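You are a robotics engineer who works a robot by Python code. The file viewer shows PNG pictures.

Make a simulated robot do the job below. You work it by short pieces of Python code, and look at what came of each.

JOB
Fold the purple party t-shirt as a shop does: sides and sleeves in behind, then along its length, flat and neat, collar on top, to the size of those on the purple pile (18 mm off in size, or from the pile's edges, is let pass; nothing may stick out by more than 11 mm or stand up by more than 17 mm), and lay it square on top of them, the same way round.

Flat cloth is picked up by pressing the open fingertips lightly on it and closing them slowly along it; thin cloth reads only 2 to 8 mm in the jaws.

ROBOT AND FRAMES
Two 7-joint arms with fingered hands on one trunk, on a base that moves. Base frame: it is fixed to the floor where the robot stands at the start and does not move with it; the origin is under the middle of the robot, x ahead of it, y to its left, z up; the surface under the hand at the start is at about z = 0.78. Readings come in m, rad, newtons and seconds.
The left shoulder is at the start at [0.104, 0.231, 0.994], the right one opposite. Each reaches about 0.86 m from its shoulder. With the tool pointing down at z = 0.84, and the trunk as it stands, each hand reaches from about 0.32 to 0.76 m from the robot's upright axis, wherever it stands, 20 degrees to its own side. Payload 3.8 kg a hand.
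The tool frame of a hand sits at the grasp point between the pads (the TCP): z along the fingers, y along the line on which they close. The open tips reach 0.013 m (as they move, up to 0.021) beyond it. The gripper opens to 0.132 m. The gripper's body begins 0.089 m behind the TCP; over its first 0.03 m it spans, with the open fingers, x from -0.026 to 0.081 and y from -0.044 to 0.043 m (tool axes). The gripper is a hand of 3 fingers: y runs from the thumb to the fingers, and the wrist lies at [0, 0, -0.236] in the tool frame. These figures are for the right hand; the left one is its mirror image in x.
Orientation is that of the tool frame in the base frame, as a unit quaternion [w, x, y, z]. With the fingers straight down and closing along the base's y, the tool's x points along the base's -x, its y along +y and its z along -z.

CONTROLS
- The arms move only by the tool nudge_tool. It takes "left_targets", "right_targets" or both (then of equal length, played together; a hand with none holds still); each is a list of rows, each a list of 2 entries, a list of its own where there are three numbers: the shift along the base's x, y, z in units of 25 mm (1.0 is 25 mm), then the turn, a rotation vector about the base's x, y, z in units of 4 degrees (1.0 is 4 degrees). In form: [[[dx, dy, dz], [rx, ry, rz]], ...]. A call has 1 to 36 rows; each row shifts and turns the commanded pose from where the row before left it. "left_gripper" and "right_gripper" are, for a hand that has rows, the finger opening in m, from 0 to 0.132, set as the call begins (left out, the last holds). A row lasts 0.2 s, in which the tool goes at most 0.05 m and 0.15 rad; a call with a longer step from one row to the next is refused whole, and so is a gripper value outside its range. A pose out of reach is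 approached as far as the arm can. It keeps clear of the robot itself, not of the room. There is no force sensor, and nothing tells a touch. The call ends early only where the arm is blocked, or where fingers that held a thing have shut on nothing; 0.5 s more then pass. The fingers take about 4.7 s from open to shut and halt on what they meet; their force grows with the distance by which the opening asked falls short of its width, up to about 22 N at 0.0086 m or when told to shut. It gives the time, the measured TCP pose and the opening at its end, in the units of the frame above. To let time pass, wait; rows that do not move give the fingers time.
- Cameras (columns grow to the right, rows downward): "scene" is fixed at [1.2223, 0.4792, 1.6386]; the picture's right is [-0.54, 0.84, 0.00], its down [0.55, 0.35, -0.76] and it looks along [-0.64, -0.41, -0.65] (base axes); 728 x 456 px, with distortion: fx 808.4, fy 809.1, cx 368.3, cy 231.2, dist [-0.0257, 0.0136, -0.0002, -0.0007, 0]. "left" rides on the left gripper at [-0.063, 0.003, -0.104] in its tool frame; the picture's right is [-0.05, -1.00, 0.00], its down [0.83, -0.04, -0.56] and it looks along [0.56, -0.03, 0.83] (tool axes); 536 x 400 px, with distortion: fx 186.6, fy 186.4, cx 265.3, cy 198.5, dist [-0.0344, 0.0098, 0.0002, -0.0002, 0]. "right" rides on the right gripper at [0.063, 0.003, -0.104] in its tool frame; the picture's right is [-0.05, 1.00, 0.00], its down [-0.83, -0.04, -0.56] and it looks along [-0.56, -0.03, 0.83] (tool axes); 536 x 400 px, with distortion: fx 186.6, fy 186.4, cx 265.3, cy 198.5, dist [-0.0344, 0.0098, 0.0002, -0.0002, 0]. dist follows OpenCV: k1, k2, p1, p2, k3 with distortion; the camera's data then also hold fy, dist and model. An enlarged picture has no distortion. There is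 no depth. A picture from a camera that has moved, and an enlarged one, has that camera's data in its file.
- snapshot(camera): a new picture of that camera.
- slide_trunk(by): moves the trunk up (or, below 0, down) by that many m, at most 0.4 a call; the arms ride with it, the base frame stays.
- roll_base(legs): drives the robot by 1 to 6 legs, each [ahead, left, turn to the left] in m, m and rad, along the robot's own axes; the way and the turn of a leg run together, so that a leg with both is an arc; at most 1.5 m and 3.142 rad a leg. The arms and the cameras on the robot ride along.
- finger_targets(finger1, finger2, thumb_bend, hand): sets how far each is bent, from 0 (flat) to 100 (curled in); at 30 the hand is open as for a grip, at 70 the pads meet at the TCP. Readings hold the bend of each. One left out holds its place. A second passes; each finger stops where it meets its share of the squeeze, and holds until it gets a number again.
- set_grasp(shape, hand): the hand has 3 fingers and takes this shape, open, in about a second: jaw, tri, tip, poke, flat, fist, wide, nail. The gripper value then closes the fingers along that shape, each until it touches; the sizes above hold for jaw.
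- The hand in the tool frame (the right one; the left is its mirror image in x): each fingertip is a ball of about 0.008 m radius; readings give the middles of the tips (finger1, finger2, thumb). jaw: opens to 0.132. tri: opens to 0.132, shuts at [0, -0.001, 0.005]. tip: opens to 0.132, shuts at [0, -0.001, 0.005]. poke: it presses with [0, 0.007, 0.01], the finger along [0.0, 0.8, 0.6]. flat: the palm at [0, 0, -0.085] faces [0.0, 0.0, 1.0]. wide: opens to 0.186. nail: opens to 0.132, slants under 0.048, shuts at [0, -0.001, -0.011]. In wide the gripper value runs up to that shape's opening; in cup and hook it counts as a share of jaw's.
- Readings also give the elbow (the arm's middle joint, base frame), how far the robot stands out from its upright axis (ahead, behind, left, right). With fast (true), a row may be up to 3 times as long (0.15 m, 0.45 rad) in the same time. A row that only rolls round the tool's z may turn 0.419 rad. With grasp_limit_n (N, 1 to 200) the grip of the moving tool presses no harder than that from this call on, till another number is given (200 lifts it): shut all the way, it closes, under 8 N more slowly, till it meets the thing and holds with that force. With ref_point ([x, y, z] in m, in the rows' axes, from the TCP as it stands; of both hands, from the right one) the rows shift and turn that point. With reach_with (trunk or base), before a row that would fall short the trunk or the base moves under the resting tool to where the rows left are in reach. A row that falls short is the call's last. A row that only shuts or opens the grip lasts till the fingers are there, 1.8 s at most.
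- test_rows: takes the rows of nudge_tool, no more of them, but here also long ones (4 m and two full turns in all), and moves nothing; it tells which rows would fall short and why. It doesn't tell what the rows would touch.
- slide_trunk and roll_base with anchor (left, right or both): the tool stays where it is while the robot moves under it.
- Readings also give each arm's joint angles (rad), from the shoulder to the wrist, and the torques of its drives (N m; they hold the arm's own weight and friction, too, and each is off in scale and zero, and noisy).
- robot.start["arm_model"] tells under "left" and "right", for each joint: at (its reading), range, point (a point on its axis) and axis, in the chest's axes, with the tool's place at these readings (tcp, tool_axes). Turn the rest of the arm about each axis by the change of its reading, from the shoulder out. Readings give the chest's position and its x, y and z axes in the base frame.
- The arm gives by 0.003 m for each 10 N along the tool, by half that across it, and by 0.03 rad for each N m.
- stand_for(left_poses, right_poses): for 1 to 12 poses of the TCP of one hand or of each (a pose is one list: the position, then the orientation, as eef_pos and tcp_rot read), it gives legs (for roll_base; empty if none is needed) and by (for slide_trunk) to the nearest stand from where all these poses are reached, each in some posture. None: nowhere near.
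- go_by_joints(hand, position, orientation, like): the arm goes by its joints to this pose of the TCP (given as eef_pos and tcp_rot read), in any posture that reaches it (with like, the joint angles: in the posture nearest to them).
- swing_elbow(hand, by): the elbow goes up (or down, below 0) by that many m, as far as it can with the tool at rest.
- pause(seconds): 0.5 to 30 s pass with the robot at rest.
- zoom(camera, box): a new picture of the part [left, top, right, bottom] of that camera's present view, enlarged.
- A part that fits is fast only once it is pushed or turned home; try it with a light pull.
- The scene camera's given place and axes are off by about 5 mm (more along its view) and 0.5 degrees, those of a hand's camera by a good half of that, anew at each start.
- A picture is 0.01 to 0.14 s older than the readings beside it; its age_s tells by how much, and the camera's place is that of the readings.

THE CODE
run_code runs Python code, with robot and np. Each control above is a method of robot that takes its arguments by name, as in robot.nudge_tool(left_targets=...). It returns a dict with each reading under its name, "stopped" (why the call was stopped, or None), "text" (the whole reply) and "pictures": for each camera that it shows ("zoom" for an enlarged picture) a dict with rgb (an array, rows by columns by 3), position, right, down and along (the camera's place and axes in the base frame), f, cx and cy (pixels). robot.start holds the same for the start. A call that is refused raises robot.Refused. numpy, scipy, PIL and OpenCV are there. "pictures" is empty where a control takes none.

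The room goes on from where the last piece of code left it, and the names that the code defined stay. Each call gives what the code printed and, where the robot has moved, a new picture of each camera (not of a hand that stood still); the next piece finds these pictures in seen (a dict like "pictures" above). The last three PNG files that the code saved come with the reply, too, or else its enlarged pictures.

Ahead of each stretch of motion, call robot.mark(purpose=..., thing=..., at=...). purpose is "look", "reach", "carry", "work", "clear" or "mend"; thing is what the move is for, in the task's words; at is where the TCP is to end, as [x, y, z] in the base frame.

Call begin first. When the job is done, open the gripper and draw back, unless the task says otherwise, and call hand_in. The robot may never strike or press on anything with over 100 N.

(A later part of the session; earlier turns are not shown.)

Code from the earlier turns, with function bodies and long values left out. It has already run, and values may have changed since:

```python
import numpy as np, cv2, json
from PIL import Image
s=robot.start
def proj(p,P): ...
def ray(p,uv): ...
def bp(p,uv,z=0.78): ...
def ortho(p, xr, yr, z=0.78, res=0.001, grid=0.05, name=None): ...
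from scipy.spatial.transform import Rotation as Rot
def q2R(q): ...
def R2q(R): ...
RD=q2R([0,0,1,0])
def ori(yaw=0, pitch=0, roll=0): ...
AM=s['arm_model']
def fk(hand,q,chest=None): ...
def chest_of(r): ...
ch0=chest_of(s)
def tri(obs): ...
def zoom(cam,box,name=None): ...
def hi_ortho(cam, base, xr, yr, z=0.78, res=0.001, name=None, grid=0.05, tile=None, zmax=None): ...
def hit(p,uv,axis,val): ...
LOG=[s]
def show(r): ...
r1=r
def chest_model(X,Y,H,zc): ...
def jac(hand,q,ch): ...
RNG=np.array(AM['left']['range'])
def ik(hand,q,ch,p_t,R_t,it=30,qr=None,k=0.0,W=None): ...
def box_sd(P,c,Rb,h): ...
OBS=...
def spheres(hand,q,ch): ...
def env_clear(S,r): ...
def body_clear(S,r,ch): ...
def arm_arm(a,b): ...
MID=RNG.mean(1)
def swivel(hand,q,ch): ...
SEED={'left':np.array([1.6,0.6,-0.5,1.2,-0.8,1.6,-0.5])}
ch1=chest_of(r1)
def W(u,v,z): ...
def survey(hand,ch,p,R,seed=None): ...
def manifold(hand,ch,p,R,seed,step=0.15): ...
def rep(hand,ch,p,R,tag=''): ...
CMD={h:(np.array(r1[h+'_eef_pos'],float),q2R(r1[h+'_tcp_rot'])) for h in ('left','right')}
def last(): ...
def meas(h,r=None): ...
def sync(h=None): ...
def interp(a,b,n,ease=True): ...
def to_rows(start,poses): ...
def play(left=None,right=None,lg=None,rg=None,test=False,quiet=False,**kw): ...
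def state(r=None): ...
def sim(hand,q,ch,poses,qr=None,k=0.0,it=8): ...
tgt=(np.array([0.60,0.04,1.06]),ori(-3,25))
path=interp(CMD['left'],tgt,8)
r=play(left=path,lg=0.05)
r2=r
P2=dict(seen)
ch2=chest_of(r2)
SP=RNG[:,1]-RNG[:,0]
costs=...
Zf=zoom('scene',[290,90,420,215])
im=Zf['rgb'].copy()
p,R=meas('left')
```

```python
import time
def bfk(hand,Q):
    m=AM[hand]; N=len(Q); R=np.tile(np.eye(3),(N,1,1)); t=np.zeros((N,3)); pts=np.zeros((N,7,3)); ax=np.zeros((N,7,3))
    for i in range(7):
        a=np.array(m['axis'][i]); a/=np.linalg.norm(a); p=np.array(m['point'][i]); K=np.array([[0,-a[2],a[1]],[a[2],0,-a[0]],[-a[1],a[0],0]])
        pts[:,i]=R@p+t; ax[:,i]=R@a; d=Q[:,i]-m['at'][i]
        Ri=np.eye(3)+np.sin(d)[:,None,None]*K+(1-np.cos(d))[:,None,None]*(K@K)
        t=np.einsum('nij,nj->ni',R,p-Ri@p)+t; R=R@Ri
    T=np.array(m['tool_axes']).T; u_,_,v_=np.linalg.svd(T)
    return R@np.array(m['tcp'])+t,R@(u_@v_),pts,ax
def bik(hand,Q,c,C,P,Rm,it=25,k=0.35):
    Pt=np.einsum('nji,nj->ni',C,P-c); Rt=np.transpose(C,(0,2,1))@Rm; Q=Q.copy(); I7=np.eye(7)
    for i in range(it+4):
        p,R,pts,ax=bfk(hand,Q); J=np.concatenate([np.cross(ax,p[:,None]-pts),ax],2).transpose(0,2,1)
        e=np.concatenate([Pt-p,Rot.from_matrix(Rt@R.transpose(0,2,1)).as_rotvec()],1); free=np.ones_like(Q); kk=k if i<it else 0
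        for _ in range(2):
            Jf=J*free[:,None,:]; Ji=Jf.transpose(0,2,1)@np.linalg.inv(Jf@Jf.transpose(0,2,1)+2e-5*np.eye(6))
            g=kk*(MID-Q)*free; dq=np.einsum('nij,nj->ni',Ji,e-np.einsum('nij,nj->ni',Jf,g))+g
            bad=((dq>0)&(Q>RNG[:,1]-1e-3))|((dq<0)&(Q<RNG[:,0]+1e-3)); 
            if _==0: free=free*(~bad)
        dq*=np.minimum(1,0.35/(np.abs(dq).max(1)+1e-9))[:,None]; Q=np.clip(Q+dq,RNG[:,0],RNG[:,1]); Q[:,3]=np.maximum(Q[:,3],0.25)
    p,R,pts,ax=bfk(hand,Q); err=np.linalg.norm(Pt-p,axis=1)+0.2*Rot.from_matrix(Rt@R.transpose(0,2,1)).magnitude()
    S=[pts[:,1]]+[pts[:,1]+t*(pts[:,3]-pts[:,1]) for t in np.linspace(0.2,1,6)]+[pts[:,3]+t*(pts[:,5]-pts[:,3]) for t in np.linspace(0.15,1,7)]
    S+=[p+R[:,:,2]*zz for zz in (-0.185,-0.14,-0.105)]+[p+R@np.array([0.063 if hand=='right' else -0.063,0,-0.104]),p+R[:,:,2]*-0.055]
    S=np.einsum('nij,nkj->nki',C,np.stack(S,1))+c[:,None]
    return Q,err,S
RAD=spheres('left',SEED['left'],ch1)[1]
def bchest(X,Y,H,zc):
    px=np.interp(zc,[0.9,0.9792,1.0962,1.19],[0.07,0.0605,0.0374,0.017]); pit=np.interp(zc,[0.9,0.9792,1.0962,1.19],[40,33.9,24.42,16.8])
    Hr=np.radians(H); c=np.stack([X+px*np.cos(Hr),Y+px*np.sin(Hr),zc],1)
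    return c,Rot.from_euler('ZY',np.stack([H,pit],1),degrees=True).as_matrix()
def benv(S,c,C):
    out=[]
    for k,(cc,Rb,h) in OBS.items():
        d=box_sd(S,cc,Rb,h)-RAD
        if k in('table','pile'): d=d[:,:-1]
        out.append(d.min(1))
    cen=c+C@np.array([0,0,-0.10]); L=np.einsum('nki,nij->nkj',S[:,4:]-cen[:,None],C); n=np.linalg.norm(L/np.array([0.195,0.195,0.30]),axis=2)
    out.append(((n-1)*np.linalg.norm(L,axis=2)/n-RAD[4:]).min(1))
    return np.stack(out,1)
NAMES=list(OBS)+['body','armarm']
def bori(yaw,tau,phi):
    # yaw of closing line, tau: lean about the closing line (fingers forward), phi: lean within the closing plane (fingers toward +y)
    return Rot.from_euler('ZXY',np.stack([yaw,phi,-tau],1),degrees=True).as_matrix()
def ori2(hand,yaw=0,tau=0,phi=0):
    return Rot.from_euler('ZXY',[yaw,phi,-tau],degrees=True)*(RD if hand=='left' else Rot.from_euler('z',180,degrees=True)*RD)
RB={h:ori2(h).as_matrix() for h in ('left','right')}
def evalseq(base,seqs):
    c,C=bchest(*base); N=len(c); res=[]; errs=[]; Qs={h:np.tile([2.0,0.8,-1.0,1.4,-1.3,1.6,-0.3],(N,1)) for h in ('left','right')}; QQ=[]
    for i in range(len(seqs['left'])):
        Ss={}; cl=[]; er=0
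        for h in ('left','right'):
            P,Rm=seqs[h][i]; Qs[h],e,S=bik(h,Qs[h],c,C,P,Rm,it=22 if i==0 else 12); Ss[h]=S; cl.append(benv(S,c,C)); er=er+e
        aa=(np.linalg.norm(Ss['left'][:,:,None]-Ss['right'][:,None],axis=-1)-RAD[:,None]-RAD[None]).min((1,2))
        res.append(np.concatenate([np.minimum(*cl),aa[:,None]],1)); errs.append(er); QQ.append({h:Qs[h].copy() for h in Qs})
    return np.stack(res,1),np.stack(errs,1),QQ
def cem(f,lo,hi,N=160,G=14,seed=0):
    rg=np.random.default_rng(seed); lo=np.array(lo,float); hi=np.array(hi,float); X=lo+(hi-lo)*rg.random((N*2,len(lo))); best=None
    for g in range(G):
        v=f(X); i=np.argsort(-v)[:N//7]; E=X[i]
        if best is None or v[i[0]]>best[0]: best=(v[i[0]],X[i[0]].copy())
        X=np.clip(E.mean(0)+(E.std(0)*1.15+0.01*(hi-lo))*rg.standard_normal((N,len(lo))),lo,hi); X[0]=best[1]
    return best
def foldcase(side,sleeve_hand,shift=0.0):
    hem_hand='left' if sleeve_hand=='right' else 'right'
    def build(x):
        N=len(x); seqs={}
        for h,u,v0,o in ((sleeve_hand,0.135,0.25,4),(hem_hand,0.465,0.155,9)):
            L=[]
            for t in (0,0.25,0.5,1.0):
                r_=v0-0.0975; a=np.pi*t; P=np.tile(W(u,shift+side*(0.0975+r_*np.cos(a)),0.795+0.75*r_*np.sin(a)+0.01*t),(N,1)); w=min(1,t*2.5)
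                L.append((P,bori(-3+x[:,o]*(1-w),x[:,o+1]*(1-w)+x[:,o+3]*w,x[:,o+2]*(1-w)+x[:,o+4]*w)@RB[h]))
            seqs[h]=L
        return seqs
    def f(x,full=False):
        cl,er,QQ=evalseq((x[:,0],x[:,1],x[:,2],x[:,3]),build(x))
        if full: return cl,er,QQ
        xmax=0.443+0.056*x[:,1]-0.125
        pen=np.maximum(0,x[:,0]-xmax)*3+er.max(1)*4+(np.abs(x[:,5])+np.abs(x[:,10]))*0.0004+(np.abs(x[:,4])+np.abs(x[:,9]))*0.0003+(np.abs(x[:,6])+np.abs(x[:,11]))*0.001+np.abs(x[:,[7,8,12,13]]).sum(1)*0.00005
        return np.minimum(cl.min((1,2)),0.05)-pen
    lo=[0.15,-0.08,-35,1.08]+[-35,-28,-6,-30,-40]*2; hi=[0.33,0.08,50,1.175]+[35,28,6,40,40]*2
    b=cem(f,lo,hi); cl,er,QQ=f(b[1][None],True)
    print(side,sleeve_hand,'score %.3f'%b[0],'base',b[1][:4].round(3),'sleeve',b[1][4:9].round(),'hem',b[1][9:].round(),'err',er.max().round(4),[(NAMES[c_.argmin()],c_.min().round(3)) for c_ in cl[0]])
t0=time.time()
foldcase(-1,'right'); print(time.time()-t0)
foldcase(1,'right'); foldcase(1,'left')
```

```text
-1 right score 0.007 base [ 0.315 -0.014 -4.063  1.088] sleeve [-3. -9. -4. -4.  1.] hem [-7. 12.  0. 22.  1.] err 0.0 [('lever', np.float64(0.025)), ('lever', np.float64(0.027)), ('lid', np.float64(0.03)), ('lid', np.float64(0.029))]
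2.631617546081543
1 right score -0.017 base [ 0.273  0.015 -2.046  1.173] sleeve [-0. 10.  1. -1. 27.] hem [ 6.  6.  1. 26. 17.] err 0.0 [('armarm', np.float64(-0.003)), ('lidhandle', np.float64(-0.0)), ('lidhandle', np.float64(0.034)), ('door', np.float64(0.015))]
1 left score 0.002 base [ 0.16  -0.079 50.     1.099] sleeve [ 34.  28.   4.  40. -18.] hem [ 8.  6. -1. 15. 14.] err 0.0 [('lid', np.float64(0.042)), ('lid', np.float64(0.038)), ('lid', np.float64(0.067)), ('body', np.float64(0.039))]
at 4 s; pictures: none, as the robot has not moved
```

```python
def body_env(c,C):
    # body as two balls: chest and rump
    out=[]
    for off,rr in (([0,0,0.0],0.195),([-0.005,0,-0.17],0.195)):
        cen=c+C@np.array(off)
        for k in ('door','lever','lid','table'):
            cc,Rb,h=OBS[k]; out.append(box_sd(cen,cc,Rb,h)-rr)
    return np.stack(out,1)
print(body_env(*bchest(np.array([0.,0.315,0.33]),np.array([0.,0,0]),np.array([0.,0,0]),np.array([1.096,1.096,1.17]))).round(3))
def foldcase(side,sleeve_hand,shift=0.0,seed=0,zr=(1.08,1.175),cap=0.045):
    hem_hand='left' if sleeve_hand=='right' else 'right'
    def build(x):
        N=len(x); seqs={}
        for h,u,v0,o in ((sleeve_hand,0.135,0.25,4),(hem_hand,0.465,0.155,9)):
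            L=[]
            for t in (0,0.25,0.5,1.0):
                r_=v0-0.0975; a=np.pi*t; P=np.tile(W(u,shift+side*(0.0975+r_*np.cos(a)),0.795+0.75*r_*np.sin(a)+0.01*t),(N,1)); w=min(1,t*2.0)
                L.append((P,bori(-3+x[:,o]*(1-2*t),x[:,o+1]*(1-w)+x[:,o+3]*w,x[:,o+2]*(1-w)+x[:,o+4]*w)@RB[h]))
            seqs[h]=L
        return seqs
    def f(x,full=False):
        cl,er,QQ=evalseq((x[:,0],x[:,1],x[:,2],x[:,3]),build(x)); be=body_env(*bchest(x[:,0],x[:,1],x[:,2],x[:,3]))
        if full: return cl,er,QQ,be
        xmax=0.443+0.056*x[:,1]-0.125
        pen=np.maximum(0,x[:,0]-xmax)*3+er.max(1)*4+(np.abs(x[:,5])+np.abs(x[:,10]))*0.0004+(np.abs(x[:,4])+np.abs(x[:,9]))*0.0003+(np.abs(x[:,6])+np.abs(x[:,11]))*0.001+np.abs(x[:,[7,8,12,13]]).sum(1)*0.00003
        return np.minimum(np.minimum(cl.min((1,2)),be[:,[0,1,2,4,5,6]].min(1)),cap)-pen
    lo=[0.12,-0.1,-35,zr[0]]+[-35,-28,-6,-30,-40]*2; hi=[0.33,0.08,60,zr[1]]+[35,28,6,40,40]*2
    b=cem(f,lo,hi,N=300,G=30,seed=seed); cl,er,QQ,be=f(b[1][None],True)
    print(side,sleeve_hand,shift,'score %.3f'%b[0],'base',b[1][:4].round(3),'sleeve',b[1][4:9].round(),'hem',b[1][9:].round(),'err',er.max().round(4),[(NAMES[c_.argmin()],float(c_.min().round(3))) for c_ in cl[0]],be.round(2))
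    return b[1],QQ
np.set_printoptions(suppress=True,linewidth=200)
xa,QA=foldcase(-1,'right'); xb,QB=foldcase(1,'left'); _=foldcase(1,'left',seed=1); _=foldcase(1,'left',shift=-0.06)
```

```text
[[0.163 0.113 0.334 0.316 0.161 0.149 0.409 0.308]
 [0.173 0.102 0.131 0.133 0.17  0.097 0.183 0.035]
 [0.173 0.125 0.139 0.205 0.171 0.09  0.165 0.078]]
-1 right 0.0 score 0.016 base [ 0.314 -0.024  2.511  1.098] sleeve [  8. -12.   0. -16.  25.] hem [-1. 23. -6. 16.  1.] err 0.0 [('door', 0.041), ('door', 0.041), ('lid', 0.049), ('lid', 0.046)] [[0.15 0.08 0.15 0.13 0.14 0.07 0.21 0.04]]
1 left 0.0 score 0.001 base [ 0.159 -0.045 54.478  1.08 ] sleeve [ 28.  25.   1.  40. -21.] hem [-2. -1. -0. -5. 25.] err 0.0 [('lid', 0.028), ('lid', 0.03), ('lid', 0.061), ('body', 0.025)] [[0.16 0.08 0.23 0.2  0.09 0.03 0.33 0.14]]
1 left 0.0 score 0.004 base [ 0.134 -0.044 50.975  1.084] sleeve [ 28.  26.  -0.  40. -23.] hem [-1.  2. -0. 29. 37.] err 0.0 [('lid', 0.029), ('lid', 0.029), ('lid', 0.061), ('body', 0.028)] [[0.15 0.08 0.25 0.22 0.09 0.03 0.34 0.16]]
1 left -0.06 score 0.010 base [ 0.141 -0.05  47.264  1.08 ] sleeve [ 19.  11.   1.  40. -31.] hem [-5. -1. -1. -1. 22.] err 0.0 [('lid', 0.032), ('lid', 0.029), ('lid', 0.07), ('body', 0.026)] [[0.15 0.07 0.25 0.21 0.09 0.03 0.34 0.16]]
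at 4 s; pictures: none, as the robot has not moved
```

```python
def sweep_base(qs,a,b,zc,n=16):
    out=[]
    for t in np.linspace(0,1,n):
        x=np.array(a)+(np.array(b)-np.array(a))*t; ch=chest_model(x[0],x[1],np.radians(x[2]),zc)
        out.append([env_clear(*spheres(h,qs[h],ch)) for h in ('left','right')])
    print('left',min(o[0] for o in out),'right',min(o[1] for o in out))
qs={h:r2[h+'_joint angles'] for h in ('left','right')}
sweep_base(qs,(0,0,0),(0.308,-0.02,0),1.096)
def nat(hand,ch,p,R,q0=None,it=40):
    Q,e,S=bik(hand,np.array([q0 if q0 is not None else [2.0,0.8,-1.0,1.4,-1.3,1.6,-0.3]],float),ch[0][None],ch[1][None],np.array([p],float),R.as_matrix()[None],it=it); return Q[0],e[0]
chA=chest_model(0.308,-0.02,0,1.096)
for z in (0.86,0.9):
  for tau in (-12,-20):
    qR,e=nat('right',chA,W(.135,-.25,z),ori2('right',3,tau)); print(z,tau,qR.round(2),round(e,4),swivel('right',qR,chA).round(),env_clear(*spheres('right',qR,chA)))
qR,e=nat('right',chA,W(.135,-.25,0.87),ori2('right',3,-15))
SL=spheres('left',qs['left'],chA)
for t in np.linspace(0,1,13):
    q=np.array(qs['right'])*(1-t)+qR*t; S=spheres('right',q,chA); print(round(t,2),fk('right',q,chA)[0].round(2),fk('right',q,chA)[2][3].round(2),env_clear(*S),body_clear(*S,chA),arm_arm(S,SL))
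```

```text
left (0.009, 'lidhandle4') right (0.017, 'lever0')
0.86 -12 [ 1.16  1.47 -0.67  2.47 -1.38  1.68 -0.32] 0.0 88.0 (0.031, 'door1')
0.86 -20 [ 1.21  1.41 -0.73  2.36 -1.29  1.75 -0.35] 0.0 86.0 (0.035, 'door1')
0.9 -12 [ 1.24  1.49 -0.59  2.47 -1.24  1.74 -0.3 ] 0.0 86.0 (0.033, 'door1')
0.9 -20 [ 1.27  1.42 -0.65  2.36 -1.17  1.82 -0.32] 0.0 84.0 (0.037, 'door1')
0.0 [ 0.84 -0.2   1.18] [ 0.6  -0.08  1.28] (0.049, 'door0') 0.021 0.106
0.08 [ 0.79 -0.34  1.18] [ 0.64 -0.12  1.27] (0.05, 'door0') 0.053 0.122
0.17 [ 0.7  -0.44  1.2 ] [ 0.67 -0.16  1.25] (0.05, 'door0') 0.082 0.134
0.25 [ 0.6  -0.48  1.22] [ 0.69 -0.21  1.23] (0.05, 'door0') 0.108 0.164
0.33 [ 0.51 -0.47  1.26] [ 0.7  -0.25  1.21] (0.049, 'door0') 0.131 0.205
0.42 [ 0.45 -0.4   1.29] [ 0.7  -0.3   1.18] (0.049, 'door0') 0.15 0.248
0.5 [ 0.44 -0.32  1.31] [ 0.7  -0.34  1.15] (0.048, 'door0') 0.166 0.291
0.58 [ 0.47 -0.23  1.29] [ 0.69 -0.39  1.13] (0.047, 'lever0') 0.153 0.297
0.67 [ 0.53 -0.17  1.24] [ 0.67 -0.42  1.11] (0.045, 'lever0') 0.112 0.229
0.75 [ 0.58 -0.15  1.15] [ 0.64 -0.46  1.09] (0.043, 'lever0') 0.103 0.192
0.83 [ 0.62 -0.16  1.05] [ 0.61 -0.49  1.08] (0.041, 'lever0') 0.118 0.198
0.92 [ 0.63 -0.21  0.95] [ 0.58 -0.52  1.08] (0.039, 'lever0') 0.141 0.241
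1.0 [ 0.6  -0.27  0.87] [ 0.54 -0.54  1.08] (0.033, 'door1') 0.162 0.271
at 4 s; pictures: none, as the robot has not moved
```

```python
tgt=(np.array([0.70,-0.015,1.0]),ori2('left',-8,35,-5))
q,e=nat('left',ch2,*tgt,q0=qs['left']); qs2=dict(left=q,right=qs['right']); print(q.round(2),e,arm_arm(spheres('left',q,ch2),spheres('right',qs['right'],ch2)))
sweep_base(qs2,(0,0,0),(0.305,-0.008,0),1.096)
robot.mark(purpose='reach',thing='hem corner of the purple t-shirt',at=[1.0,-0.02,1.0])
r=play(left=interp(CMD['left'],tgt,5),quiet=True); state()
qs={h:r[h+'_joint angles'] for h in ('left','right')}
sweep_base(qs,(0,0,0),(0.305,-0.008,0),1.096)
```

```text
[ 2.15  0.66 -1.39  1.25 -1.82  1.18 -0.54] 2.0440498485134204e-16 0.127
left (0.005, 'lidhandle5') right (0.02, 'lever0')
left sw 94 (0.048, 'lid6') body 0.144 err mm [-0.1  0.3  1.4] deg [-0.2 -0.2 -0.1]
right sw -93 (0.046, 'lever0') body 0.021 err mm [-0.9  0.2  0.9] deg [ 0.  -0.1  0. ]
arm-arm 0.128
left (-0.004, 'lidhandle6') right (0.02, 'lever0')
at 5 s; pictures: scene, left
```

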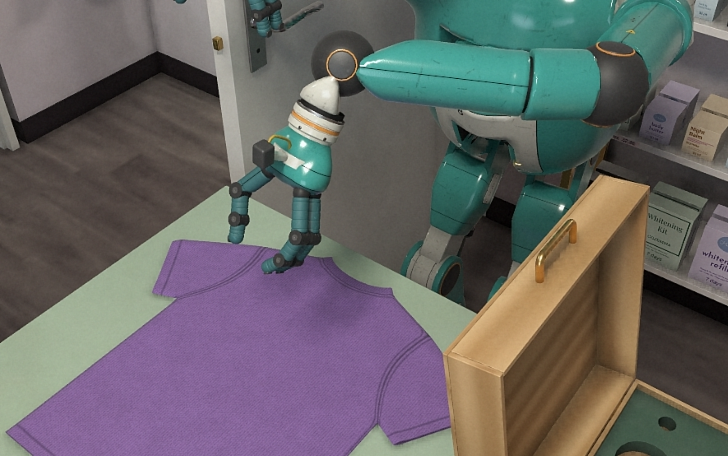

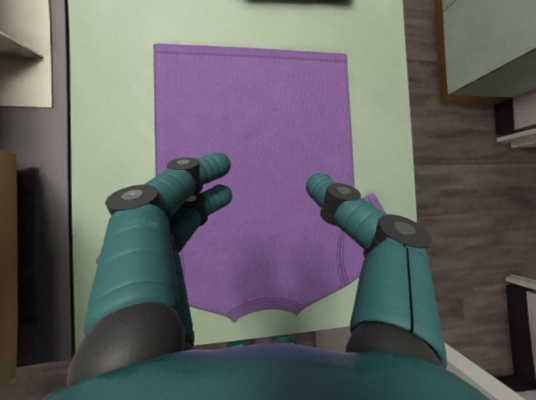

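```python
r3=r; P3=dict(seen)
def check(left=None,right=None,ch=None,q0=None,verbose=True):
    r=last(); ch=ch or chest_of(r); q={h:np.clip(np.array((q0 or {}).get(h,r[h+'_joint angles']),float),RNG[:,0],RNG[:,1]) for h in ('left','right')}
    n=len(left or right); worst={'left':(9,''),'right':(9,'')}; aa=9; bc=9; em={'left':0,'right':0}
    for i in range(n):
        S={}
        for h,pp in (('left',left),('right',right)):
            if pp: q[h],e=nat(h,ch,pp[i][0],pp[i][1],q0=q[h],it=4); em[h]=max(em[h],e)
            S[h]=spheres(h,q[h],ch); c_=env_clear(*S[h]); worst[h]=min(worst[h],(c_[0],c_[1]+'@%d'%i)); bc=min(bc,body_clear(*S[h],ch)) if pp else bc
        aa=min(aa,arm_arm(S['left'],S['right']))
    if verbose: print('clear',worst,'arm-arm',aa,'body',bc,'ikerr',{k:round(float(v),4) for k,v in em.items()},'\n  q end',q['left'].round(2),q['right'].round(2))
    return q
tgt=(np.array([0.625,-0.16,0.865]),ori2('left',-5,18,-4))
path=interp(CMD['left'],tgt,7)
q=check(left=path); sweep_base(q,(0,0,0),(0.305,-0.008,0),1.096); play(left=path,test=True)
A=hi_ortho('left',P3['left'],(0.4,1.15),(-0.4,0.35),z=0.783,name='a.png',tile=(180,130))
```

```text
clear {'left': (0.06, 'lid6@0'), 'right': (0.046, 'lever0@0')} arm-arm 0.067 body 0.058 ikerr {'left': 0.0, 'right': 0.0} 
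  q end [ 2.15  0.12 -1.6   0.72 -1.51  1.19 -0.56] [ 2.74 -0.09  1.86  1.2   1.16  2.01  0.97]
left (0.039, 'lid0') right (0.02, 'lever0')
every row is in reach
left fingertips at the last pose, as now bent (base frame): [[0.64, -0.129, 0.864], [0.617, -0.128, 0.856], [0.623, -0.194, 0.865]]
at 5 s; pictures: scene, a.png
```

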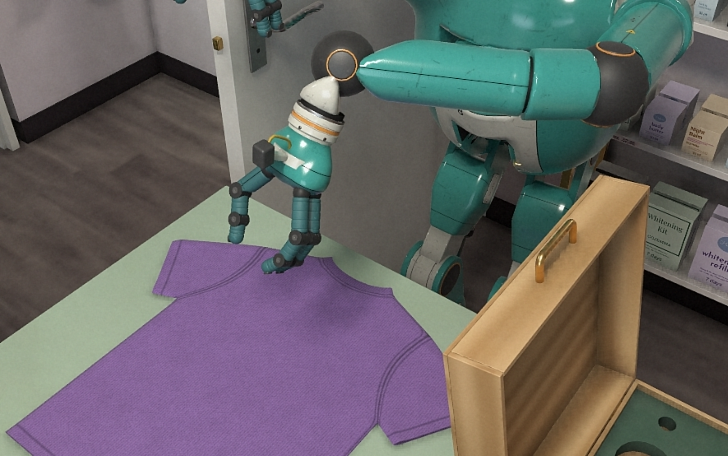

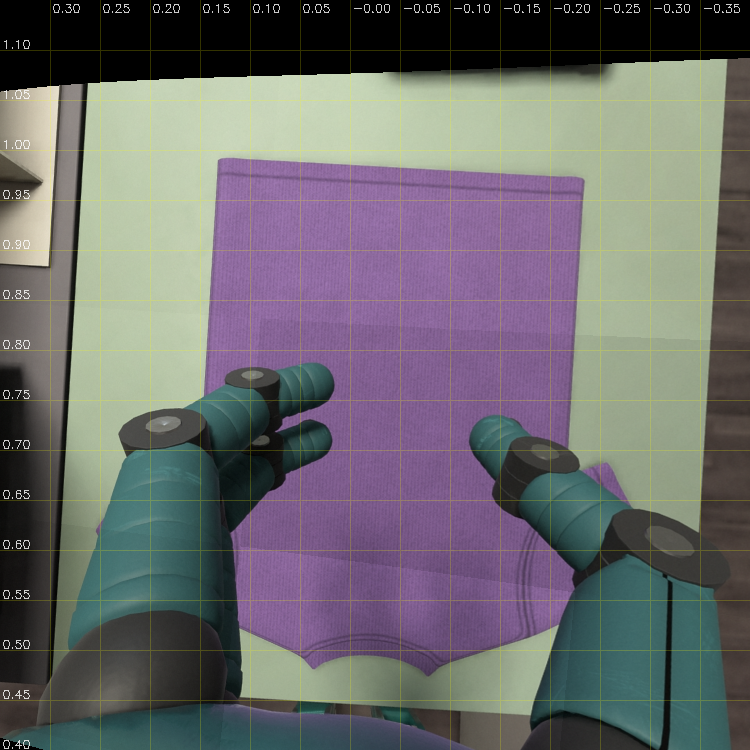

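```python
robot.mark(purpose='reach',thing='hem corner of the purple t-shirt',at=[0.93,-0.168,0.865])
r=play(left=path,quiet=True); state(); r4=r; P4=r['pictures']
qs={h:r[h+'_joint angles'] for h in ('left','right')}
ok=min(env_clear(*spheres('left',qs['left'],chest_model(x,0,0,1.096)))[0] for x in np.linspace(0,0.305,16)); print(ok)
if ok>0.02:
    r=robot.roll_base(legs=[[0.305,-0.004,0.0]]); show(r); sync(); state()
```

```text
left sw 92 (0.141, 'table16') body 0.062 err mm [-0.6  0.5  1.5] deg [-0.1 -0.5 -0.2]
right sw -93 (0.046, 'lever0') body 0.021 err mm [-1.   0.2  1. ] deg [ 0.  -0.1  0. ]
arm-arm 0.073
0.033
stopped None t 9.7
left [0.9311, -0.1598, 0.8665] [0.159, 0.037, 0.986, -0.043] open 0.0493 bend [55.0, 55.0, 55.0] elbow [0.6851, 0.1068, 1.1009]
   q [2.053, 0.124, -1.342, 0.754, -1.78, 1.293, -0.553] tau [16.93, 3.58, 4.5, -0.96, -0.19, -0.28, 0.02]
right [0.8343, -0.1836, 1.1849] [0.001, -0.007, 1.0, 0.0] open 0.1319 bend [30.0, 30.0, 30.0] elbow [0.598, -0.0591, 1.2849]
   q [2.74, -0.086, 1.861, 1.199, 1.162, 2.007, 0.967] tau [15.83, 5.73, -4.84, -1.45, 0.05, 0.18, 0.01]
robot x, y, heading [0.3073, -0.0035, 0.004]; stands out [0.67, 0.28, 0.31, 0.31]; chest position [0.3412, -0.003, 1.0959]; chest axes [[0.9105, 0.0041, -0.4136], [-0.0045, 1.0, 0.0], [0.4136, 0.0018, 0.9105]]; trunk travel left (down, up) [-0.396, 0.086]; 
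left sw 92 (0.037, 'lid0') body 0.062 err mm [0. 0. 0.] deg [0. 0. 0.]
right sw -93 (0.057, 'lever0') body 0.021 err mm [0. 0. 0.] deg [0. 0. 0.]
arm-arm 0.073
at 10 s; pictures: scene, right, left
```

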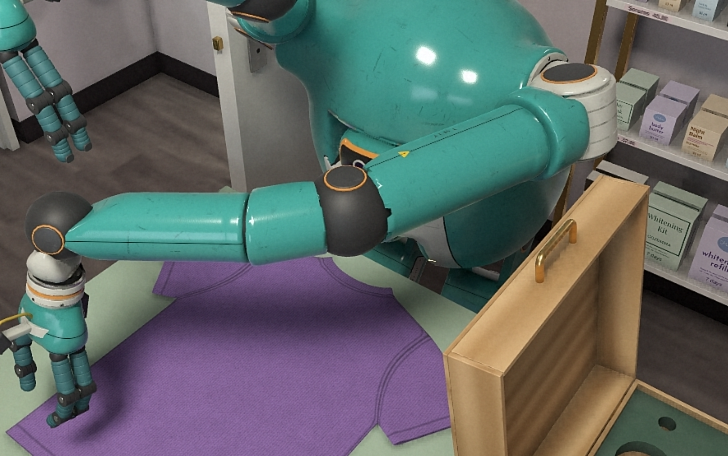

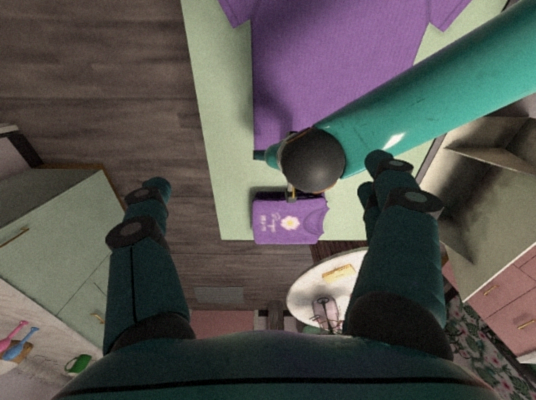

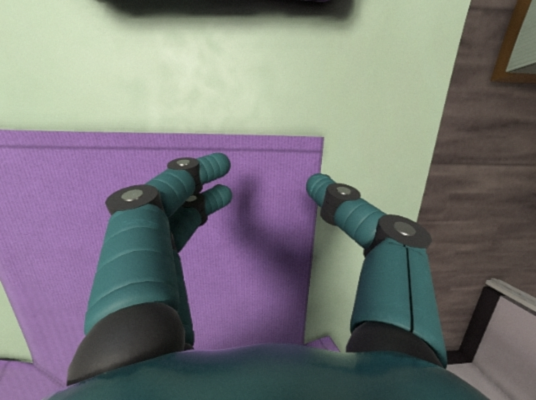

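```python
r5=r; P5=dict(seen)
Zp2=zoom('right',[243,183,340,255],'a.png')
A=hi_ortho('right',P5['right'],(1.0,1.35),(-0.32,0.08),z=0.833,res=0.0005,name='b.png',tile=(90,66))
Zh=zoom('left',[270,100,370,175],'c.png')
```

```text
at 10 s; pictures: a.png, b.png, c.png
```

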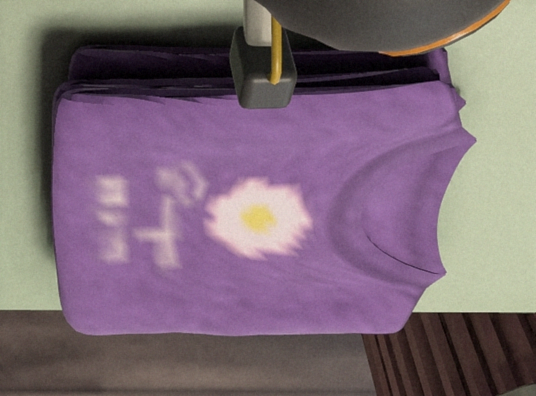

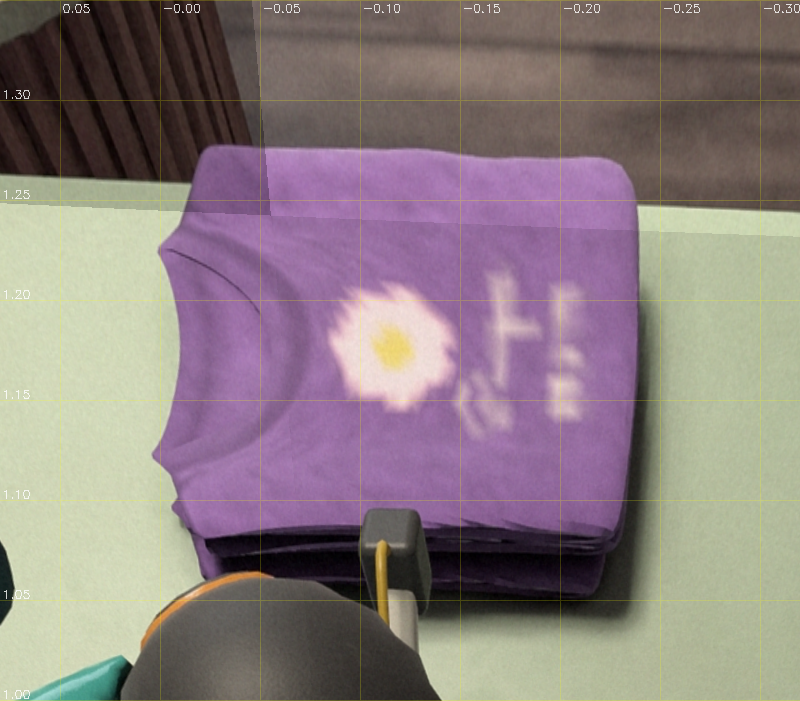

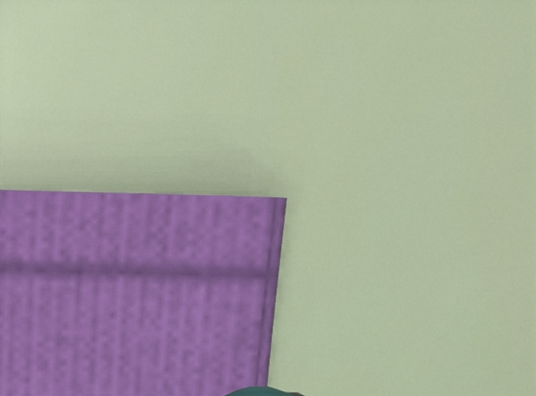

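```python
for z in (0.778,0.783,0.788): print(z,bp(Zh,[(286,198)],z).round(4))
X3=np.array([0.972,-0.234,0.783]); uv3=proj(P3['left'],X3); Xs=np.array([0.965,-0.2325,0.783]); uvs=proj(P2['scene'],Xs)
print(tri([(Zh,(286,198)),(P3['left'],uv3)]),tri([(Zh,(286,198)),(P2['scene'],uvs)]))
chA=chest_of(r5); qs={h:np.array(r5[h+'_joint angles']) for h in ('left','right')}
for tau,phi in ((-12,0),(-18,0),(-12,-4)):
  for z in (0.795,0.85):
    qR,e=nat('right',chA,[0.60,-0.27,z],ori2('right',0,tau,phi)); print(tau,phi,z,qR.round(2),round(e,4),swivel('right',qR,chA).round(),env_clear(*spheres('right',qR,chA)))
pR=np.array([0.603,-0.268,0.85]); RR=ori2('right',0,-15,0)
qR,e=nat('right',chA,pR,RR); SL=spheres('left',qs['left'],chA)
for t in np.linspace(0,1,13):
    q=qs['right']*(1-t)+qR*t; S=spheres('right',q,chA); print(round(t,2),fk('right',q,chA)[0].round(2),env_clear(*S),body_clear(*S,chA),arm_arm(S,SL))
```

```text
0.778 [[ 0.9663 -0.2334  0.778 ]]
0.783 [[ 0.9661 -0.2314  0.783 ]]
0.788 [[ 0.9659 -0.2294  0.788 ]]
(array([ 0.96571875, -0.22855861,  0.79063354]), [0.0002, 0.0002]) (array([ 0.96589541, -0.23021663,  0.78589854]), [0.0001, 0.0001])
-12 0 0.795 [ 1.01  1.47 -0.76  2.41 -1.59  1.56 -0.38] 0.0 92.0 (0.03, 'door2')
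-12 0 0.85 [ 1.08  1.52 -0.64  2.44 -1.4   1.63 -0.36] 0.0 90.0 (0.031, 'door2')
-18 0 0.795 [ 1.06  1.43 -0.81  2.32 -1.5   1.61 -0.42] 0.0 91.0 (0.036, 'door2')
-18 0 0.85 [ 1.12  1.48 -0.69  2.36 -1.34  1.69 -0.39] 0.0 89.0 (0.036, 'door2')
-12 -4 0.795 [ 1.08  1.42 -0.82  2.42 -1.62  1.63 -0.31] 0.0 90.0 (0.036, 'lever0')
-12 -4 0.85 [ 1.15  1.47 -0.7   2.45 -1.43  1.71 -0.28] 0.0 89.0 (0.038, 'lever0')
0.0 [ 0.83 -0.18  1.18] (0.057, 'lever0') 0.021 0.073
0.08 [ 0.79 -0.33  1.18] (0.057, 'lever0') 0.054 0.131
0.17 [ 0.7  -0.43  1.19] (0.056, 'lever0') 0.084 0.122
0.25 [ 0.59 -0.47  1.22] (0.056, 'lever0') 0.111 0.118
0.33 [ 0.5  -0.45  1.26] (0.055, 'lever0') 0.134 0.121
0.42 [ 0.45 -0.39  1.3 ] (0.053, 'lever0') 0.153 0.133
0.5 [ 0.45 -0.3   1.32] (0.051, 'lever0') 0.169 0.162
0.58 [ 0.48 -0.21  1.3 ] (0.049, 'lever0') 0.161 0.201
0.67 [ 0.54 -0.15  1.24] (0.047, 'lever0') 0.125 0.22
0.75 [ 0.6  -0.13  1.15] (0.045, 'lever0') 0.121 0.134
0.83 [ 0.64 -0.15  1.04] (0.043, 'lever0') 0.138 0.08
0.92 [ 0.64 -0.2   0.94] (0.04, 'lever0') 0.162 0.109
1.0 [ 0.6  -0.27  0.85] (0.035, 'door2') 0.183 0.154
at 10 s; pictures: none, as the robot has not moved
```

```python
pR=np.array([0.600,-0.24,0.87]); RR=ori2('right',0,-15,-4)
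qR,e=nat('right',chA,pR,RR); print(qR.round(2),e,env_clear(*spheres('right',qR,chA)))
robot.mark(purpose='reach',thing='right sleeve of the purple t-shirt',at=pR.tolist())
try:
    r=robot.go_by_joints(hand='right',position=pR.tolist(),orientation=R2q(RR),like=qR.tolist()); show(r); sync('right'); state()
except robot.Refused as ex: print('refused',ex)
```

```text
[ 1.31  1.36 -0.77  2.41 -1.33  1.78 -0.17] 4.769261004100481e-16 (0.041, 'lever0')
stopped stopped (right hand): the arm was blocked; the commanded pose is now the measured one t 15.2
left [0.9311, -0.1595, 0.8674] [0.159, 0.037, 0.986, -0.043] open 0.0493 bend [55.0, 55.0, 55.0] elbow [0.6853, 0.107, 1.102]
   q [2.056, 0.124, -1.347, 0.754, -1.773, 1.292, -0.552] tau [16.77, 3.24, 4.28, -1.04, -0.24, -0.32, 0.03]
right [0.6004, -0.3108, 1.1001] [0.78, 0.29, -0.547, 0.088] open 0.1321 bend [30.0, 30.0, 30.0] elbow [0.5732, -0.1711, 0.839]
   q [1.068, -0.073, 0.26, 1.869, 0.426, 1.897, -1.494] tau [12.47, 0.91, -1.05, 3.62, -0.31, -0.87, -0.04]
robot x, y, heading [0.3076, -0.0034, 0.004]; stands out [0.67, 0.28, 0.31, 0.39]; chest position [0.3409, -0.003, 1.0959]; chest axes [[0.9107, 0.0042, -0.413], [-0.0046, 1.0, 0.0], [0.413, 0.0019, 0.9107]]; trunk travel left (down, up) [-0.396, 0.086]; 
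left sw 93 (0.037, 'lid0') body 0.062 err mm [0.  0.3 0.9] deg [0. 0. 0.]
right sw -10 (0.001, 'table6') body 0.045 err mm [0. 0. 0.] deg [0. 0. 0.]
arm-arm 0.011
at 15 s; pictures: scene, right
```

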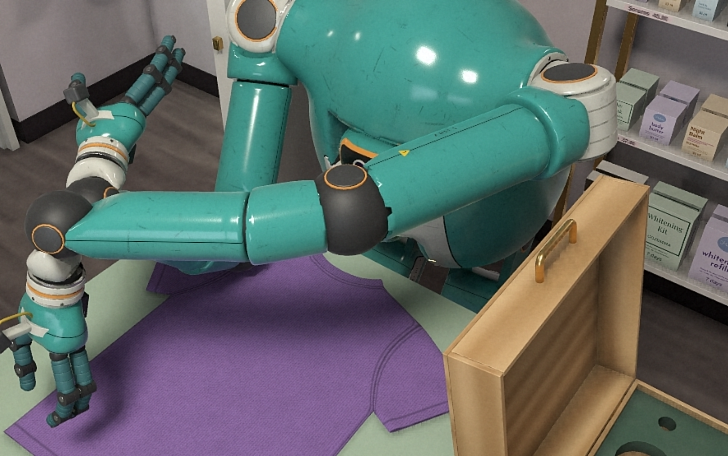

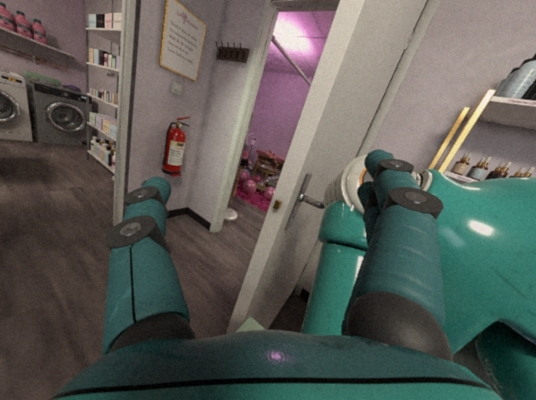

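```python
r6=r; P6=dict(seen); print(r['text'][:300])
Zs=zoom('scene',[130,200,400,340],'a.png')
B=hi_ortho('scene',P6['scene'],(0.4,1.05),(-0.4,0.35),z=0.783,name='b.png',tile=(240,150))
chA=chest_of(r6); q0=np.array(r6['right_joint angles']); SL=spheres('left',r6['left_joint angles'],chA)
def jpath(hand,qs_,ns,ch):
    out=[]
    for a,b,n in zip(qs_[:-1],qs_[1:],ns):
        for i in range(1,n+1):
            p,R,_,_=fk(hand,a+(b-a)*i/n,ch); out.append((p,Rot.from_matrix(R)))
    return out
def simrate(hand,q,ch,poses,k,other):
    out=[]; prev=(fk(hand,q,ch)[0],Rot.from_matrix(fk(hand,q,ch)[1]))
    for pose in poses:
        for pp in interp(prev,pose,4,ease=False):
            q,e=ik(hand,q,ch,pp[0],pp[1].as_matrix(),it=2,qr=MID,k=k); q,e=ik(hand,q,ch,pp[0],pp[1].as_matrix(),it=4)
            S=spheres(hand,q,ch); out.append((env_clear(*S),arm_arm(S,other),body_clear(*S,ch),e,fk(hand,q,ch)[2][3],q))
        prev=pose
    return out
via=q0+np.array([0.5,0.12,-0.05,-0.25,-0.1,-0.2,0.1])
via2=np.array([1.6,0.8,-0.5,1.9,-0.7,1.7,-0.6])
pth=jpath('right',[q0,via,via2,qR],[4,9,8],chA)
steps=to_rows(CMD['right'],pth); print(np.array([[np.linalg.norm(a)*0.025,np.linalg.norm(b)*np.radians(4)] for a,b in steps]).max(0))
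for k in (0.0,0.02,0.1,0.3):
    o=simrate('right',q0,chA,pth,k,SL)
    print(k,'elbow first',[x[4].round(3).tolist() for x in o[:6:1]],'min env later',min(x[0] for x in o[4:]),'aa',[x[1] for x in o[:8]],min(x[1] for x in o[8:]),'body',min(x[2] for x in o),'err',round(max(x[3] for x in o),4),o[-1][5].round(2))
```

```text
t: 15.2
left_eef_pos: [0.9311, -0.1595, 0.8674]
left_tcp_rot: [0.159, 0.037, 0.986, -0.043]
left_opening: 0.0493
left_shape: jaw
left_bend: [55.0, 55.0, 55.0]
left_fingertips: [[-0.0122, 0.0312, 0.0051], [0.0118, 0.0318, 0.0046], [0.0001, -0.0345, 0.004]]
left_joint angles: [2.056, 0.124, -1.347, 0.
[0.05327576 0.27291925]
0.0 elbow first [[0.582, -0.172, 0.845], [0.59, -0.173, 0.852], [0.598, -0.173, 0.859], [0.605, -0.173, 0.866], [0.613, -0.174, 0.874], [0.62, -0.174, 0.881]] min env later (0.036, 'table6') aa [0.002, -0.007, -0.015, -0.022, -0.026, -0.027, -0.025, -0.022] -0.02 body 0.048 err 0.0 [ 1.39  1.4  -0.88  2.42 -1.32  1.72 -0.19]
0.02 elbow first [[0.581, -0.168, 0.846], [0.588, -0.165, 0.853], [0.596, -0.162, 0.861], [0.603, -0.159, 0.869], [0.609, -0.156, 0.876], [0.616, -0.154, 0.884]] min env later (0.038, 'table6') aa [0.002, -0.007, -0.015, -0.022, -0.026, -0.027, -0.025, -0.022] -0.022 body 0.046 err 0.0 [ 1.35  1.38 -0.83  2.41 -1.33  1.75 -0.18]
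0.1 elbow first [[0.579, -0.154, 0.849], [0.585, -0.14, 0.86], [0.591, -0.131, 0.869], [0.597, -0.125, 0.878], [0.603, -0.12, 0.887], [0.608, -0.117, 0.895]] min env later (0.04, 'lever0') aa [0.002, -0.007, -0.015, -0.022, -0.026, -0.027, -0.025, -0.023] -0.024 body 0.03 err 0.0 [ 1.32  1.37 -0.79  2.41 -1.33  1.77 -0.18]
0.3 elbow first [[0.575, -0.125, 0.859], [0.581, -0.109, 0.872], [0.587, -0.105, 0.88], [0.593, -0.104, 0.887], [0.6, -0.105, 0.893], [0.606, -0.106, 0.9]] min env later (0.041, 'lever0') aa [0.002, -0.007, -0.015, -0.022, -0.026, -0.027, -0.025, -0.023] -0.024 body 0.017 err 0.0 [ 1.31  1.36 -0.77  2.41 -1.33  1.78 -0.17]
at 15 s; pictures: a.png, b.png
```

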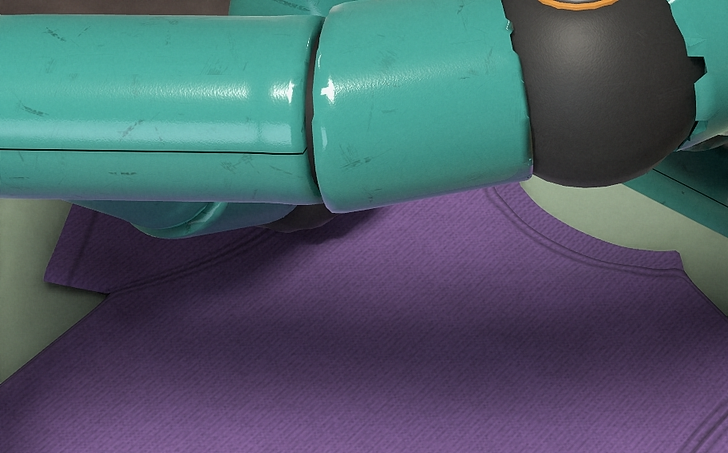

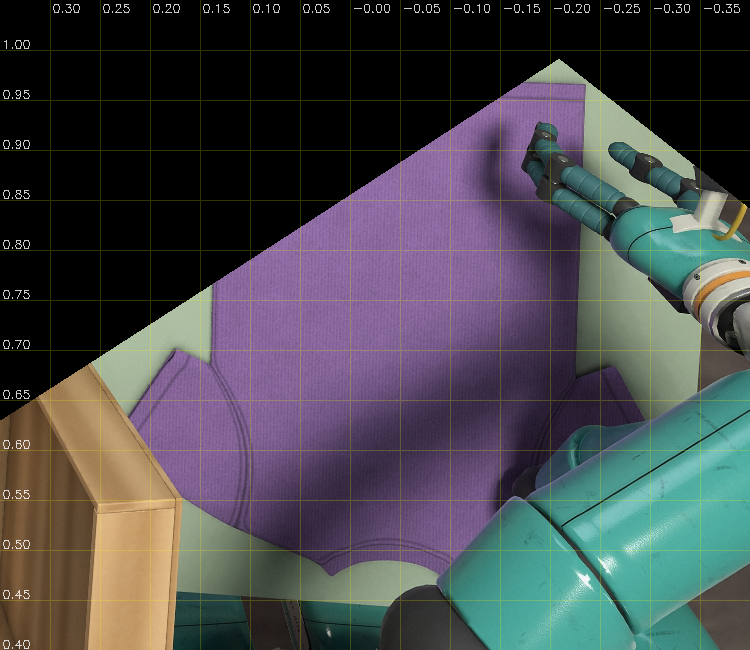

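```python
def resample(start,poses,dp=0.04,da=0.135):
    P=[start]+list(poses); c=[0]
    for a,b in zip(P[:-1],P[1:]): c.append(c[-1]+max(np.linalg.norm(np.asarray(b[0])-a[0])/dp,(b[1]*a[1].inv()).magnitude()/da,1e-6))
    n=int(np.ceil(c[-1])); out=[]
    for t in np.linspace(0,c[-1],n+1)[1:]:
        i=min(np.searchsorted(c,t-1e-9)-1,len(P)-2); w=(t-c[i])/(c[i+1]-c[i]); a,b=P[i],P[i+1]
        out.append((np.asarray(a[0])+w*(np.asarray(b[0])-a[0]),Rot.from_rotvec((b[1]*a[1].inv()).as_rotvec()*w)*a[1]))
    return out
for via,via2 in [(q0+np.array([0.38,0.35,-0.1,-0.1,-0.2,-0.45,0.35]),np.array([1.6,0.9,-0.6,1.8,-0.6,1.3,-0.4])),
                 (q0+np.array([0.38,0.3,-0.05,-0.15,-0.3,-0.5,0.5]),np.array([1.6,0.8,-0.6,1.6,-0.6,1.1,-0.3]))]:
    pth=resample(CMD['right'],jpath('right',[q0,via,via2,qR],[10,10,10],chA)); print(len(pth))
    for k in (0.0,0.02,0.1,0.3):
        o=simrate('right',q0,chA,pth,k,SL)
        print(k,'elbow first',[x[4].round(3).tolist() for x in o[1:12:3]],'env later',min(x[0] for x in o[8:]),'aa',[x[1] for x in o[:8:2]],min(x[1] for x in o[8:]),'body',min(x[2] for x in o),'err',round(max(x[3] for x in o),4),o[-1][5].round(2),[round(swivel('right',x[5],chA)) for x in o[::8]])
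```

```text
31
0.0 elbow first [[0.583, -0.179, 0.844], [0.596, -0.189, 0.854], [0.61, -0.2, 0.864], [0.623, -0.21, 0.876]] env later (0.03, 'table6') aa [0.009, 0.002, -0.003, -0.007] -0.04 body 0.048 err 0.0 [ 1.61  1.47 -1.14  2.42 -1.3   1.59 -0.22] [-9, -2, 6, 13, 21, 30, 38, 46, 54, 62, 68, 75, 80, 86, 91, 95]
0.02 elbow first [[0.581, -0.171, 0.846], [0.594, -0.171, 0.856], [0.606, -0.173, 0.867], [0.618, -0.177, 0.879]] env later (0.033, 'table6') aa [0.009, 0.002, -0.003, -0.007] -0.04 body 0.046 err 0.0 [ 1.37  1.39 -0.85  2.42 -1.32  1.73 -0.19] [-10, -9, -5, 0, 7, 16, 25, 34, 43, 51, 59, 66, 72, 77, 82, 86]
0.1 elbow first [[0.578, -0.146, 0.852], [0.589, -0.132, 0.867], [0.601, -0.134, 0.878], [0.613, -0.141, 0.887]] env later (0.04, 'lever0') aa [0.009, 0.002, -0.003, -0.007] -0.04 body 0.031 err 0.0 [ 1.32  1.37 -0.79  2.41 -1.33  1.77 -0.18] [-14, -19, -12, -4, 6, 16, 25, 35, 44, 52, 60, 66, 72, 76, 81, 84]
0.3 elbow first [[0.575, -0.114, 0.864], [0.587, -0.115, 0.874], [0.6, -0.127, 0.88], [0.613, -0.139, 0.888]] env later (0.04, 'lever0') aa [0.009, 0.002, -0.003, -0.007] -0.04 body 0.017 err 0.0 [ 1.31  1.36 -0.77  2.41 -1.33  1.78 -0.17] [-22, -21, -12, -4, 6, 16, 26, 35, 44, 53, 60, 66, 71, 76, 80, 84]
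33
0.0 elbow first [[0.581, -0.179, 0.843], [0.593, -0.189, 0.851], [0.605, -0.2, 0.86], [0.616, -0.21, 0.869]] env later (0.025, 'table6') aa [0.009, 0.003, -0.003, -0.007] -0.06 body 0.048 err 0.0 [ 1.74  1.49 -1.3   2.43 -1.29  1.53 -0.24] [-9, -2, 5, 13, 21, 29, 38, 46, 54, 62, 70, 76, 82, 87, 92, 96, 99]
0.02 elbow first [[0.58, -0.171, 0.845], [0.591, -0.171, 0.853], [0.601, -0.173, 0.862], [0.612, -0.177, 0.872]] env later (0.028, 'table6') aa [0.009, 0.003, -0.003, -0.007] -0.06 body 0.046 err 0.0 [ 1.39  1.4  -0.87  2.42 -1.32  1.72 -0.19] [-10, -9, -6, 0, 7, 15, 24, 33, 42, 51, 59, 65, 71, 76, 80, 84, 87]
0.1 elbow first [[0.577, -0.146, 0.851], [0.586, -0.132, 0.864], [0.596, -0.134, 0.873], [0.607, -0.142, 0.88]] env later (0.037, 'table6') aa [0.009, 0.003, -0.003, -0.007] -0.06 body 0.03 err 0.0 [ 1.32  1.37 -0.79  2.41 -1.33  1.77 -0.18] [-14, -19, -12, -4, 5, 15, 24, 34, 43, 51, 59, 65, 70, 74, 78, 81, 85]
0.3 elbow first [[0.574, -0.114, 0.863], [0.584, -0.116, 0.871], [0.595, -0.127, 0.875], [0.607, -0.139, 0.881]] env later (0.039, 'table6') aa [0.009, 0.003, -0.003, -0.007] -0.06 body 0.017 err 0.0 [ 1.31  1.36 -0.77  2.41 -1.33  1.78 -0.17] [-22, -21, -12, -4, 5, 15, 25, 34, 43, 51, 59, 65, 70, 74, 78, 81, 84]
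at 15 s; pictures: none, as the robot has not moved
```

```python
cA,CA=chA
def bS(hand,Q,c,C):
    p,R,pts,ax=bfk(hand,Q)
    S=[pts[:,1]]+[pts[:,1]+t*(pts[:,3]-pts[:,1]) for t in np.linspace(0.2,1,6)]+[pts[:,3]+t*(pts[:,5]-pts[:,3]) for t in np.linspace(0.15,1,7)]
    S+=[p+R[:,:,2]*zz for zz in (-0.185,-0.14,-0.105)]+[p+R@np.array([0.063 if hand=='right' else -0.063,0,-0.104]),p+R[:,:,2]*-0.055]
    tips=np.stack([p+R[:,:,1]*0.065,p-R[:,:,1]*0.065],1)
    return np.einsum('nij,nkj->nki',C,np.stack(S,1))+c[:,None], np.einsum('nij,nj->ni',C,p)+c, C@R, np.einsum('nij,nkj->nki',C,tips)+c[:,None]
def f(x):
    N=len(x); c=np.tile(cA,(N,1)); C=np.tile(CA,(N,1,1)); V1=x[:,:7]; V2=x[:,7:]; nodes=[np.tile(q0,(N,1)),V1,V2,np.tile(qR,(N,1))]
    Qn=nodes[0].copy(); pen=np.zeros(N); ln=np.zeros(N); prev=None; j=0
    for a,b in zip(nodes[:-1],nodes[1:]):
        for t in np.linspace(0,1,7)[1:]:
            j+=1; Q=a+(b-a)*t; S,P,R,tp=bS('right',Q,c,C); Qn,e,Sn=bik('right',Qn,c,C,P,R,it=3,k=0.3)
            need=min(0.045,0.012+0.011*j)
            for SS in (S,Sn):
                aa=(np.linalg.norm(SS[:,:,None]-SL[0][None,None],axis=-1)-RAD[:,None]-RAD[None]).min((1,2)); en=benv(SS,c,C)
                pen+=np.maximum(0,need-aa)+np.maximum(0,min(need,0.035)-en[:,:-1].min(1))+0.5*np.maximum(0,0.025-en[:,-1])
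            pen+=np.maximum(0,0.06-(np.linalg.norm(tp[:,:,None]-SL[0][None,None],axis=-1)-RAD).min((1,2)))+e
            pen+=np.maximum(0,0.52-tp[:,:,0].min(1))+np.maximum(0,0.85-tp[:,:,2].min(1))+np.maximum(0,0.45-np.abs(Qn[:,5]))*0.1
            if prev is not None: ln+=np.maximum(np.linalg.norm(P-prev[0],axis=1)/0.04,Rot.from_matrix(R@prev[1].transpose(0,2,1)).magnitude()/0.135)
            prev=(P,R)
    return -pen-0.001*ln-0.05*np.linalg.norm(Qn-qR,axis=1)
b=cem(f,list(q0+[0.0,0,-0.6,-0.6,-0.8,-1.0,-0.3])+[0.9,0.4,-1.3,1.2,-1.6,0.5,-1.5],list(q0+[0.9,0.9,0.5,0.5,0.4,0.1,1.2])+[2.2,1.7,0.2,2.4,0.2,1.95,0.5],N=200,G=25)
print(b[0],b[1].round(2))
pth=resample(CMD['right'],jpath('right',[q0,b[1][:7],b[1][7:],qR],[10,10,10],chA)); print(len(pth))
for k in (0.0,0.02,0.1,0.3):
    o=simrate('right',q0,chA,pth,k,SL)
    print(k,'elbow first',[x[4].round(3).tolist() for x in o[1:12:3]],'env later',min(x[0] for x in o[8:]),'aa',[x[1] for x in o[:8:2]],min(x[1] for x in o[8:]),'body',min(x[2] for x in o),'err',round(max(x[3] for x in o),4),o[-1][5].round(2),[round(swivel('right',x[5],chA)) for x in o[::8]])
print([p.round(2).tolist() for p,_ in pth[::3]])
```

```text
-0.026406376476370418 [ 1.62  0.78  0.73  1.43 -0.08  2.   -0.35  1.27  1.2   0.02  1.88 -0.58  1.9  -0.6 ]
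29
0.0 elbow first [[0.581, -0.183, 0.842], [0.592, -0.199, 0.848], [0.603, -0.216, 0.855], [0.612, -0.233, 0.863]] env later (0.02, 'table6') aa [0.011, 0.011, 0.012, 0.016] 0.021 body 0.049 err 0.0 [ 1.18  1.27 -0.6   2.41 -1.35  1.9  -0.15] [-9, -3, 2, 7, 11, 13, 13, 18, 26, 36, 46, 55, 63, 70, 76]
0.02 elbow first [[0.58, -0.175, 0.844], [0.591, -0.181, 0.851], [0.601, -0.189, 0.858], [0.612, -0.2, 0.867]] env later (0.023, 'table6') aa [0.011, 0.011, 0.012, 0.016] 0.021 body 0.047 err 0.0 [ 1.29  1.35 -0.74  2.41 -1.33  1.8  -0.17] [-11, -11, -9, -6, -4, -1, 0, 7, 18, 31, 44, 57, 68, 76, 82]
0.1 elbow first [[0.578, -0.15, 0.85], [0.588, -0.142, 0.862], [0.6, -0.149, 0.87], [0.612, -0.163, 0.877]] env later (0.034, 'table6') aa [0.011, 0.011, 0.012, 0.016] 0.021 body 0.034 err 0.0 [ 1.31  1.36 -0.77  2.41 -1.33  1.78 -0.17] [-14, -21, -16, -11, -6, -2, 1, 9, 22, 37, 51, 63, 72, 78, 84]
0.3 elbow first [[0.575, -0.118, 0.862], [0.587, -0.125, 0.869], [0.6, -0.142, 0.873], [0.612, -0.16, 0.878]] env later (0.036, 'table6') aa [0.011, 0.011, 0.012, 0.016] 0.021 body 0.019 err 0.0 [ 1.31  1.36 -0.77  2.41 -1.33  1.78 -0.17] [-22, -23, -16, -11, -5, -2, 1, 10, 23, 38, 53, 64, 72, 79, 84]
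[[0.6, -0.31, 1.11], [0.6, -0.32, 1.16], [0.6, -0.34, 1.2], [0.58, -0.36, 1.25], [0.56, -0.38, 1.31], [0.58, -0.29, 1.29], [0.61, -0.23, 1.21], [0.63, -0.2, 1.11], [0.64, -0.19, 1.01], [0.61, -0.22, 0.9]]
at 15 s; pictures: none, as the robot has not moved
```

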